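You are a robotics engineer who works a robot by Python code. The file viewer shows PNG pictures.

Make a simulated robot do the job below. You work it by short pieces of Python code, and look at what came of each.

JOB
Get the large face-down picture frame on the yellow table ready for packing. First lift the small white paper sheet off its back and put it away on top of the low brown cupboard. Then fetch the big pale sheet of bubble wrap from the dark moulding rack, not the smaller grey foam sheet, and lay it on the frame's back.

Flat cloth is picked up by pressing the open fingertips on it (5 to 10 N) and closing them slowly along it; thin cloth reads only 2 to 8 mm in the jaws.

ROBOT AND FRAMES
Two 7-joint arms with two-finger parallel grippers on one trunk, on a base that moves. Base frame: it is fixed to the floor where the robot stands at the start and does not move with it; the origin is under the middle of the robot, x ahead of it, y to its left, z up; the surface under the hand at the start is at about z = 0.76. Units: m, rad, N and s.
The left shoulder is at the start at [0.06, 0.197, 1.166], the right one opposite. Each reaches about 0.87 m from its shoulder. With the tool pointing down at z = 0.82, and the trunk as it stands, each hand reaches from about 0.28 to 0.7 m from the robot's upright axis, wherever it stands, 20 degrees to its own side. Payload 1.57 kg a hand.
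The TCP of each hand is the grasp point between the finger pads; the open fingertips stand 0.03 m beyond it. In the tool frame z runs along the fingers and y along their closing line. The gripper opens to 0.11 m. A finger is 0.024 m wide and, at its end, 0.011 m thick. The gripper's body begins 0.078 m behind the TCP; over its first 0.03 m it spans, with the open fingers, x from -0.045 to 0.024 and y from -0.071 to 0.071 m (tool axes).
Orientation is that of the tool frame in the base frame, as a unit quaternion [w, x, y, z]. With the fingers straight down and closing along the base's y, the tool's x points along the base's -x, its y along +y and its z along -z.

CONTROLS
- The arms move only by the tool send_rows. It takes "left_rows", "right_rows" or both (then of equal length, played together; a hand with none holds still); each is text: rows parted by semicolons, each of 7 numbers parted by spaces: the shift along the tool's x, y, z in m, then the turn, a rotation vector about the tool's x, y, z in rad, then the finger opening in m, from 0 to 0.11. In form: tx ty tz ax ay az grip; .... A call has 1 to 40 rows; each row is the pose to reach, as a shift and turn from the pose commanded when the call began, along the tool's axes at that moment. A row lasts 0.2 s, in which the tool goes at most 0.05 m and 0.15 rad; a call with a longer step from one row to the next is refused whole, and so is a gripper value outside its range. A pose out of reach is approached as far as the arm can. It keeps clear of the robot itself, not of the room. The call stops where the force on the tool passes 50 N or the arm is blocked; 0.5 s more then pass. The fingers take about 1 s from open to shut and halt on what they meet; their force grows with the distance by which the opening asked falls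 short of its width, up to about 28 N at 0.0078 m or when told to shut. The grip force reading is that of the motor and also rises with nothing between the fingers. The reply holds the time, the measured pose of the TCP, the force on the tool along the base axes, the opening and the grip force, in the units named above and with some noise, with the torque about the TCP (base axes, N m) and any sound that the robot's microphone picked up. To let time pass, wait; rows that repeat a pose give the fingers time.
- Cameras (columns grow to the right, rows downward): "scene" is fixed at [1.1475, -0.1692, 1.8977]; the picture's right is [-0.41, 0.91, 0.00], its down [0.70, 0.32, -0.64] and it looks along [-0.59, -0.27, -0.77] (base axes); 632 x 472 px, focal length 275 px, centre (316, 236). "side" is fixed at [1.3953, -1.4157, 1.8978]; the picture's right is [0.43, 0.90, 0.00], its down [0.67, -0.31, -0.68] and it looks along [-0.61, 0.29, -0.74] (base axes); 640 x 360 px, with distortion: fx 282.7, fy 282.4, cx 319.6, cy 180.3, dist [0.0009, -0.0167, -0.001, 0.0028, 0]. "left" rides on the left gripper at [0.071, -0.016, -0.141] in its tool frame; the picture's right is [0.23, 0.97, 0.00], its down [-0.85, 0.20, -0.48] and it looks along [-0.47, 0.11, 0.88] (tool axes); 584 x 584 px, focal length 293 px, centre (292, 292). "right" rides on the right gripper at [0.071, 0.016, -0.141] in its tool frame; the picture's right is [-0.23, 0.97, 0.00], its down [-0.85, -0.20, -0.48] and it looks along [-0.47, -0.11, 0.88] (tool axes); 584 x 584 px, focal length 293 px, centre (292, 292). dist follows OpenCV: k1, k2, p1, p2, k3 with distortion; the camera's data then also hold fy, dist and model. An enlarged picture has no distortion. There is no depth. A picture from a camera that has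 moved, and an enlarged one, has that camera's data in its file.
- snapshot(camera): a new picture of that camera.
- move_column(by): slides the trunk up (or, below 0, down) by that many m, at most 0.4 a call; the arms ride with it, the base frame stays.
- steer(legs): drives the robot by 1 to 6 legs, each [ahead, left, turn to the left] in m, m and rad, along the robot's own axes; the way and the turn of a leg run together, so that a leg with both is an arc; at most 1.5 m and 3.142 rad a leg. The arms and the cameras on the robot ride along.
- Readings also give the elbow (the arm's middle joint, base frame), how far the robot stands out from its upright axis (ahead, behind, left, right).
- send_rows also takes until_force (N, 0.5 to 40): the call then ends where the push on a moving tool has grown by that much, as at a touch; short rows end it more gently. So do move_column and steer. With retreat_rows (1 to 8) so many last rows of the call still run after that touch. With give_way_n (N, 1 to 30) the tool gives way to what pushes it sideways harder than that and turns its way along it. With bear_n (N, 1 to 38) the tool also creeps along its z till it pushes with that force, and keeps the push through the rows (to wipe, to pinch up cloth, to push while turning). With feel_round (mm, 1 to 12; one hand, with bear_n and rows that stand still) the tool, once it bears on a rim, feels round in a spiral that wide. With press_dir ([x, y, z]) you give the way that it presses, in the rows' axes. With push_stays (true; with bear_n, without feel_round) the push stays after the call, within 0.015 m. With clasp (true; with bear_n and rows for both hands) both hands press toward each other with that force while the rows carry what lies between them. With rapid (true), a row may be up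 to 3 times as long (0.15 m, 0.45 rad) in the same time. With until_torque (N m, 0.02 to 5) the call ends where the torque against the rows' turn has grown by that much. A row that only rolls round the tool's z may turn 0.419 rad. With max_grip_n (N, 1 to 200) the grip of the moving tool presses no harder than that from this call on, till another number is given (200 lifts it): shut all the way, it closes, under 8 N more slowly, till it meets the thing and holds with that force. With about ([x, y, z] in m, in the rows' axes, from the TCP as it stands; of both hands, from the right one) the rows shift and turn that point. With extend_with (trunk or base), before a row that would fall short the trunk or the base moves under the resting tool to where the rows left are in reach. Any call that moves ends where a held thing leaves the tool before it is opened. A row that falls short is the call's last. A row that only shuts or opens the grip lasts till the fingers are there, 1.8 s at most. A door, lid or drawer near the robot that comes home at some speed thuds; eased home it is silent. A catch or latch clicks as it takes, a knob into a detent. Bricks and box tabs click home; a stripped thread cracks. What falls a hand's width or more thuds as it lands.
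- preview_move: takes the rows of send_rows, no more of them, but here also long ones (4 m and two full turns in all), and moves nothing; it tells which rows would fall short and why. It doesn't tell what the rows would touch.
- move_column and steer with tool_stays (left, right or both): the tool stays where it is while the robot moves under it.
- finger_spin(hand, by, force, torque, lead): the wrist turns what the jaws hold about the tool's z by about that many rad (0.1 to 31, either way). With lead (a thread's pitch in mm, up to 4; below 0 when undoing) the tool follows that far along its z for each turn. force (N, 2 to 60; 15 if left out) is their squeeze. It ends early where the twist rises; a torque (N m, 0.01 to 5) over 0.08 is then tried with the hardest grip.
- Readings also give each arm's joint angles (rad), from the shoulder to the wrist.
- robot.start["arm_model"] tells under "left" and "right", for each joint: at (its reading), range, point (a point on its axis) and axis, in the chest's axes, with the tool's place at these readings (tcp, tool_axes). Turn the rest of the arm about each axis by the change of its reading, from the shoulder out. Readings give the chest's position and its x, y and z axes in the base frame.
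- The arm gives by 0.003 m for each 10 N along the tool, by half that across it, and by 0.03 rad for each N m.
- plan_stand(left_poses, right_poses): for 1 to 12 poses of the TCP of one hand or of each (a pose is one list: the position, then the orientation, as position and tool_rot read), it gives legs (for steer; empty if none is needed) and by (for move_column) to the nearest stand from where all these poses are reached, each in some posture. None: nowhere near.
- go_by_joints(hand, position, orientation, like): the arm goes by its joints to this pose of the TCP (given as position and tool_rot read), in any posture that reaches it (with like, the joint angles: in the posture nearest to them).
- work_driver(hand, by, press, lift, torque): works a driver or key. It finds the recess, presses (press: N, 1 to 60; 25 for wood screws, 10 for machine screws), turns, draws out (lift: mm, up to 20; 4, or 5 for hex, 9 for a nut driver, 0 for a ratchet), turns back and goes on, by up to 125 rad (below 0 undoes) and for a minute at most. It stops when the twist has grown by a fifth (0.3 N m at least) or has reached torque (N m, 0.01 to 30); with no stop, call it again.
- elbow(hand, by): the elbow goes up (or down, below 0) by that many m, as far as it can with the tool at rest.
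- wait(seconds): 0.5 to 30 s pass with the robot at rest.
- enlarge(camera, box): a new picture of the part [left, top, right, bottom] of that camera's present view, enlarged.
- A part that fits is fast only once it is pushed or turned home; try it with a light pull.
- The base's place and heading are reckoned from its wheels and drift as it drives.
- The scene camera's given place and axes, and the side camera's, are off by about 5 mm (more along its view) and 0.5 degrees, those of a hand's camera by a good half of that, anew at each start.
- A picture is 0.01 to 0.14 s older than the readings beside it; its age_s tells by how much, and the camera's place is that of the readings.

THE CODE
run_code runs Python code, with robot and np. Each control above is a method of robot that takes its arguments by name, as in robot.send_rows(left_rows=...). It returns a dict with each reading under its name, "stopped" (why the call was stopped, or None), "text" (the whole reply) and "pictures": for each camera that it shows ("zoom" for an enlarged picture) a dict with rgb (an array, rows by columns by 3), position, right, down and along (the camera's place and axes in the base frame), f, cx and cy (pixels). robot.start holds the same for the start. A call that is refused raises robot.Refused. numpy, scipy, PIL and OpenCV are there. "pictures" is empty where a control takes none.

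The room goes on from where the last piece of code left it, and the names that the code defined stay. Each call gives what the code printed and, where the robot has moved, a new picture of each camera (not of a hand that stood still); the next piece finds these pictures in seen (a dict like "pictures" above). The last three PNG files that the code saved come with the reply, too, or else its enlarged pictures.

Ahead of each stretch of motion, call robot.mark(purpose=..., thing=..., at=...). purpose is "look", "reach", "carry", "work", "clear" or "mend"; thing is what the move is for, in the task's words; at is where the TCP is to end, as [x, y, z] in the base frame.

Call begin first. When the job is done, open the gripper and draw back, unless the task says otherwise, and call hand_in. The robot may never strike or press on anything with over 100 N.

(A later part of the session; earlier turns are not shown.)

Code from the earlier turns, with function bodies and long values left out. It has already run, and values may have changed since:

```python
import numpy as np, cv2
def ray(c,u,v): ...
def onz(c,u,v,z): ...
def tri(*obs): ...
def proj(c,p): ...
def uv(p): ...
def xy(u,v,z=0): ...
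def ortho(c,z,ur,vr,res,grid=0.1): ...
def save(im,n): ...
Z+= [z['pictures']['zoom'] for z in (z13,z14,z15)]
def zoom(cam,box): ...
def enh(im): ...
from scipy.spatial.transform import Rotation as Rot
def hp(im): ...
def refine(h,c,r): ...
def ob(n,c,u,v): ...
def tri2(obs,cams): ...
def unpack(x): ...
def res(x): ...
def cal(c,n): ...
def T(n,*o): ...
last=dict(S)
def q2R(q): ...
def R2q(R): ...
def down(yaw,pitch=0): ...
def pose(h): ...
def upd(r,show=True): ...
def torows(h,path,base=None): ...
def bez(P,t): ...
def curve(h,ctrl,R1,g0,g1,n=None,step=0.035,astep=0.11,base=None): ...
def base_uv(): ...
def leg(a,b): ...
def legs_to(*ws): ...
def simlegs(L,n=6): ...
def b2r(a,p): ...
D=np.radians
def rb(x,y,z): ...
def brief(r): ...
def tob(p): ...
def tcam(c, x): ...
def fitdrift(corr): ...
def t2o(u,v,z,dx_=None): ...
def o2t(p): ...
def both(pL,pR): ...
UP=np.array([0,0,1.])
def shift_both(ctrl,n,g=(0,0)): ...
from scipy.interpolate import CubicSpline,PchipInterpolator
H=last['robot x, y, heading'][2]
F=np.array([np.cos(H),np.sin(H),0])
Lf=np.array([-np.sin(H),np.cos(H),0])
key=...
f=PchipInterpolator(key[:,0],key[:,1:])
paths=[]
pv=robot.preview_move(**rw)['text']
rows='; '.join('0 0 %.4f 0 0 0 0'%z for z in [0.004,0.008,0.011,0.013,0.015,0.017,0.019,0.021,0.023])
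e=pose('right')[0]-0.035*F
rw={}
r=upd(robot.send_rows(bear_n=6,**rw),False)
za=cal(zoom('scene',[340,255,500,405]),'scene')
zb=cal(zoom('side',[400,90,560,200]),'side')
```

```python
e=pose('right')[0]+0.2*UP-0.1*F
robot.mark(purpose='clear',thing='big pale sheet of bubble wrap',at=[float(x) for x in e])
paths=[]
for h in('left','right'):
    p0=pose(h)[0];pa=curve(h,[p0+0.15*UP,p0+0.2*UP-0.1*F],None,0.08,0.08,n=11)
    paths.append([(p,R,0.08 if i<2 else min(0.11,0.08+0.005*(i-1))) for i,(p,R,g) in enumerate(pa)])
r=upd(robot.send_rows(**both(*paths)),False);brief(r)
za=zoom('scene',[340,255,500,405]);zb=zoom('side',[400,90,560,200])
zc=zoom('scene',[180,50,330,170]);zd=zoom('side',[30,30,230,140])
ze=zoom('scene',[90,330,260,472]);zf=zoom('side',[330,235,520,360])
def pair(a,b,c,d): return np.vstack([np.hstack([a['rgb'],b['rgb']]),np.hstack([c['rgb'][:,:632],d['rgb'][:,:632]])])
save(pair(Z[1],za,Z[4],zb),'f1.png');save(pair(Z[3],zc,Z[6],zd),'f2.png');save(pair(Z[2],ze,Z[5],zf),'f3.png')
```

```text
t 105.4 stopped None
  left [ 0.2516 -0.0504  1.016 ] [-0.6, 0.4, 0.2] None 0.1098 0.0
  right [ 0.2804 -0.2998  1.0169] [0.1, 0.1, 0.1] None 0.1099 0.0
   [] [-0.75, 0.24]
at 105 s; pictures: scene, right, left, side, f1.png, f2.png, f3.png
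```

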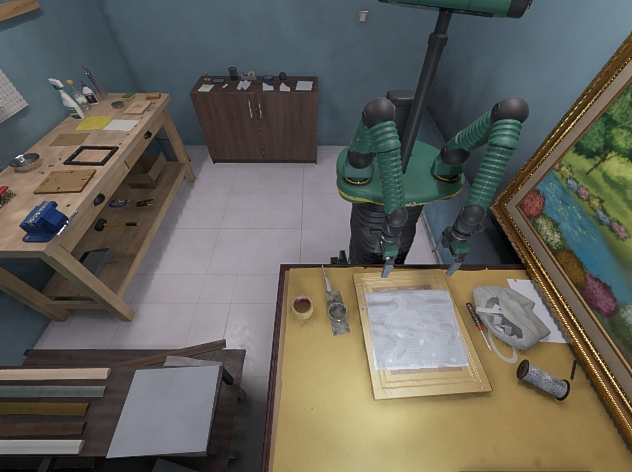

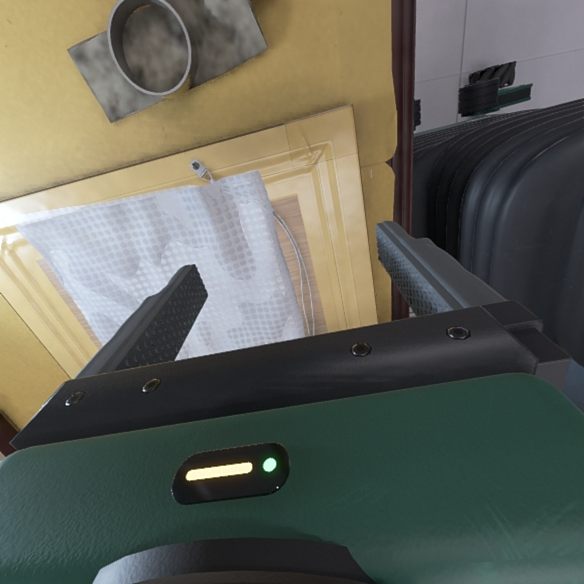

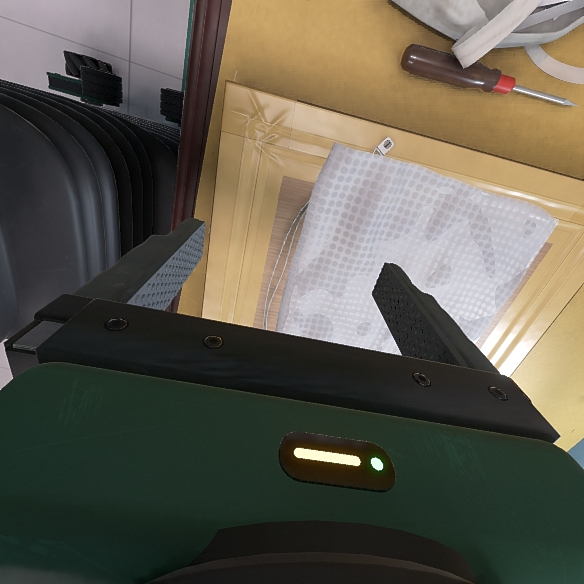

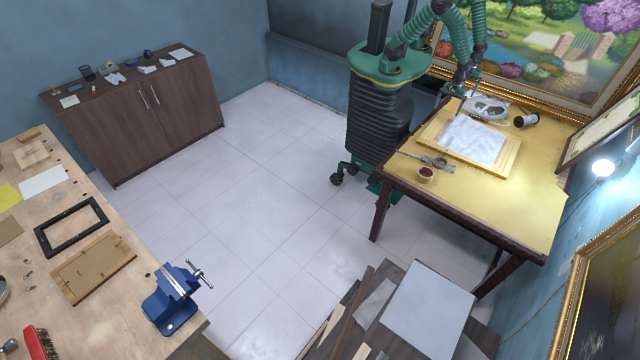

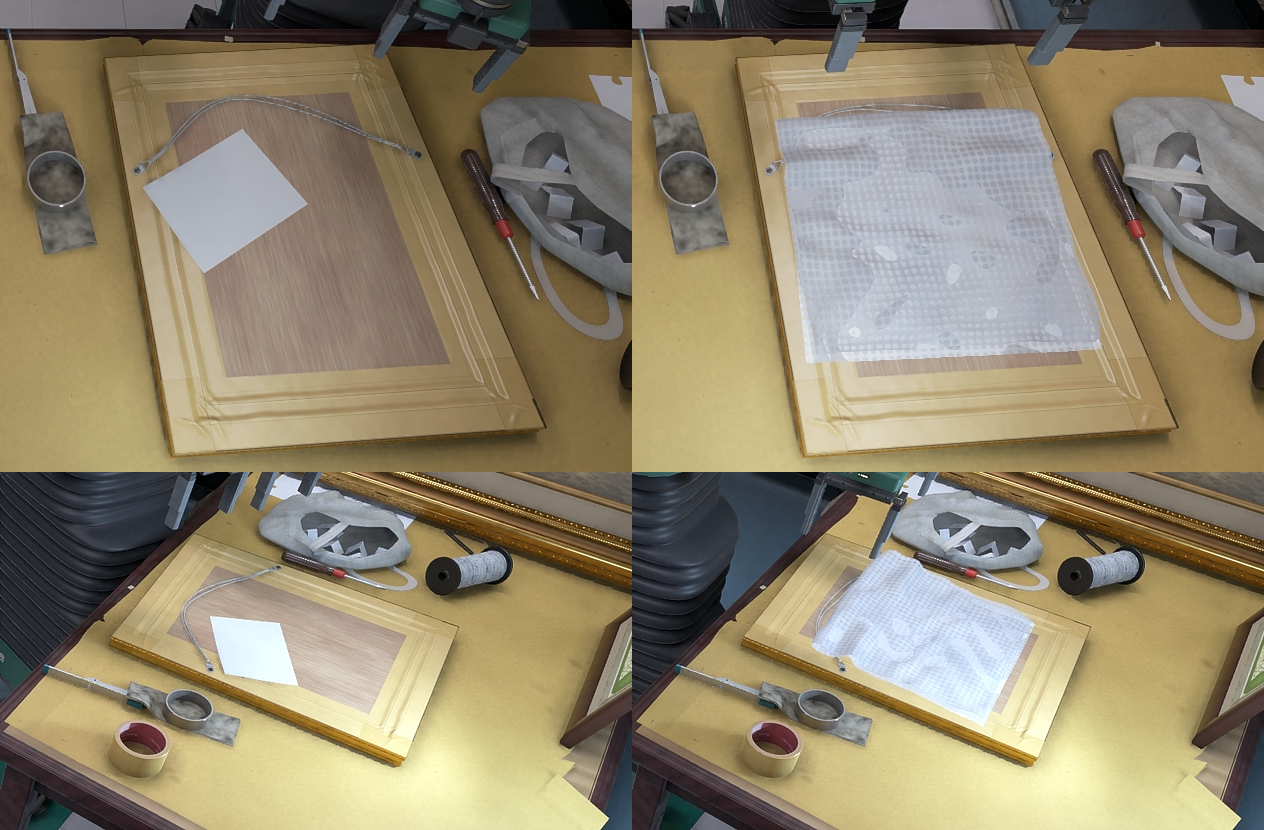

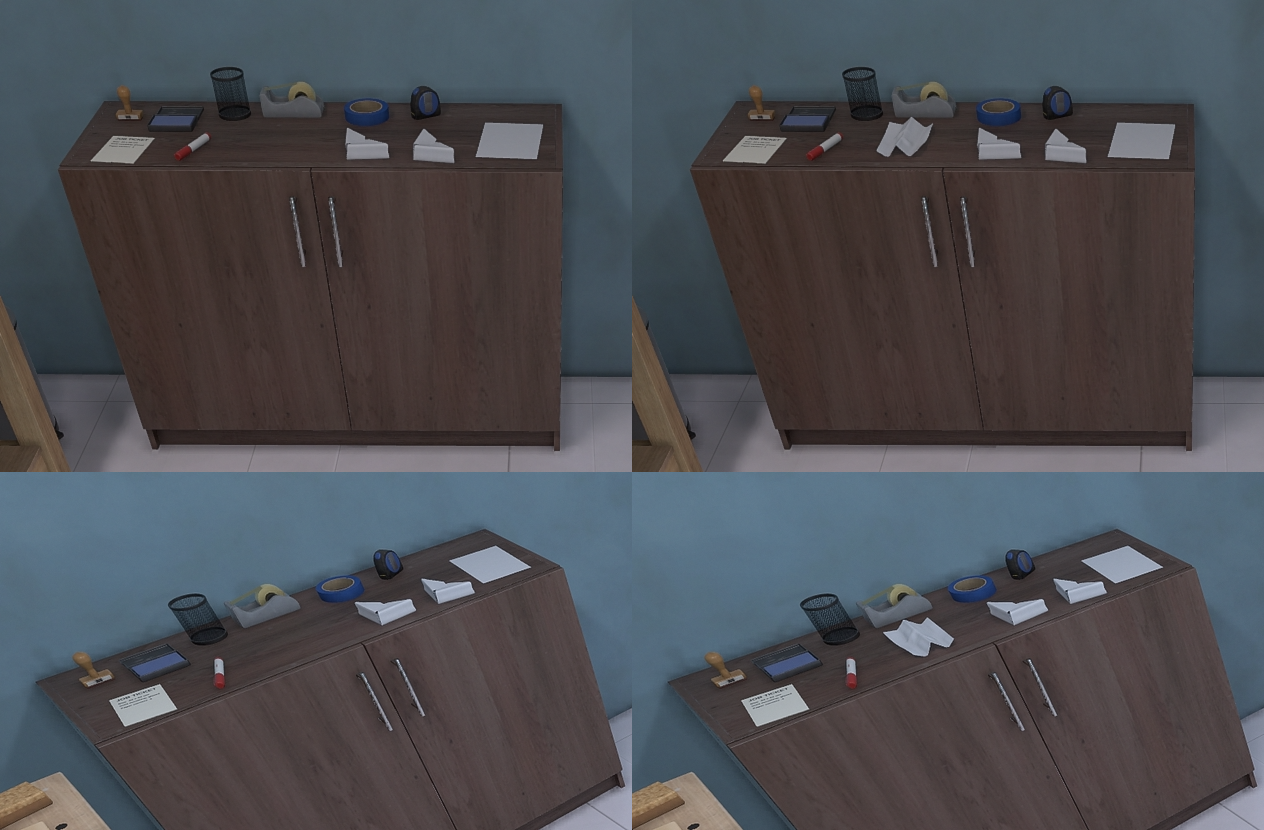

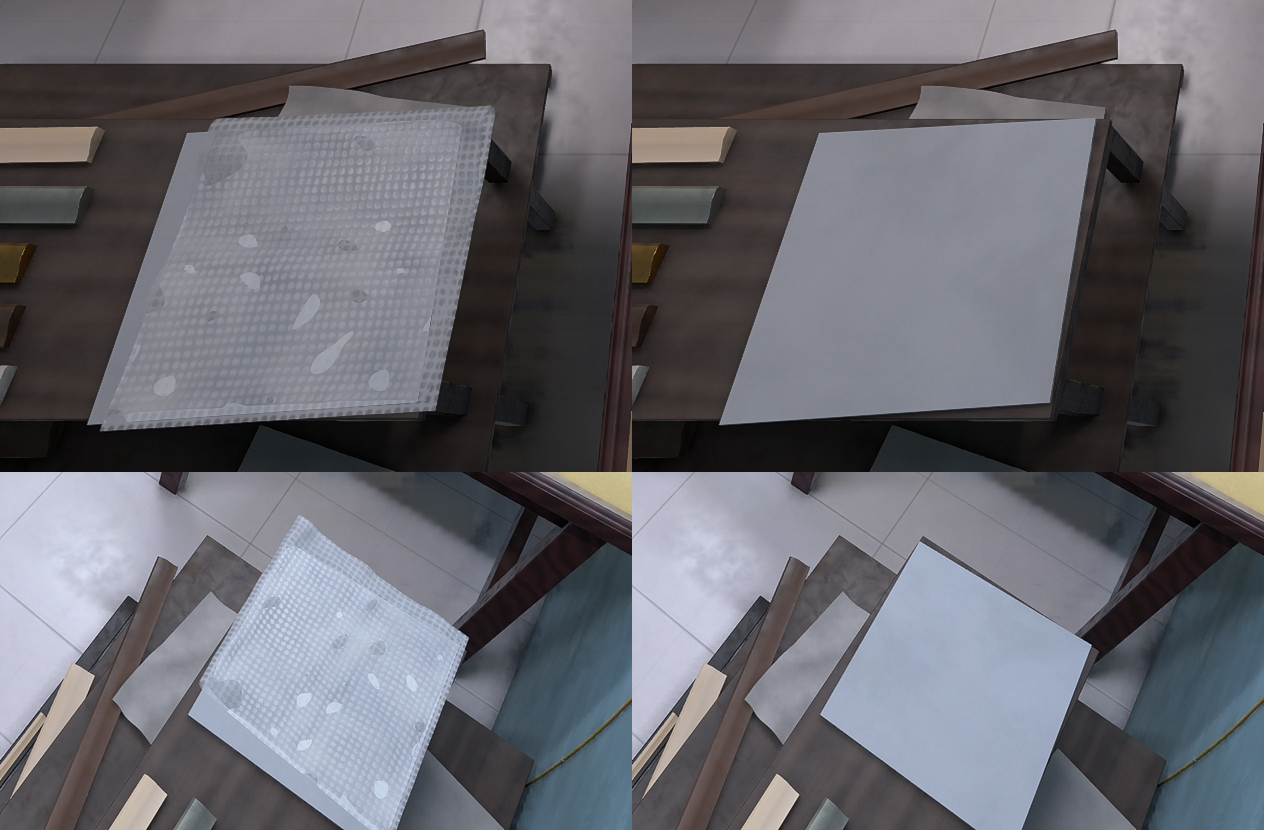

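Request:
hand_in()

```text
Handed in.
```

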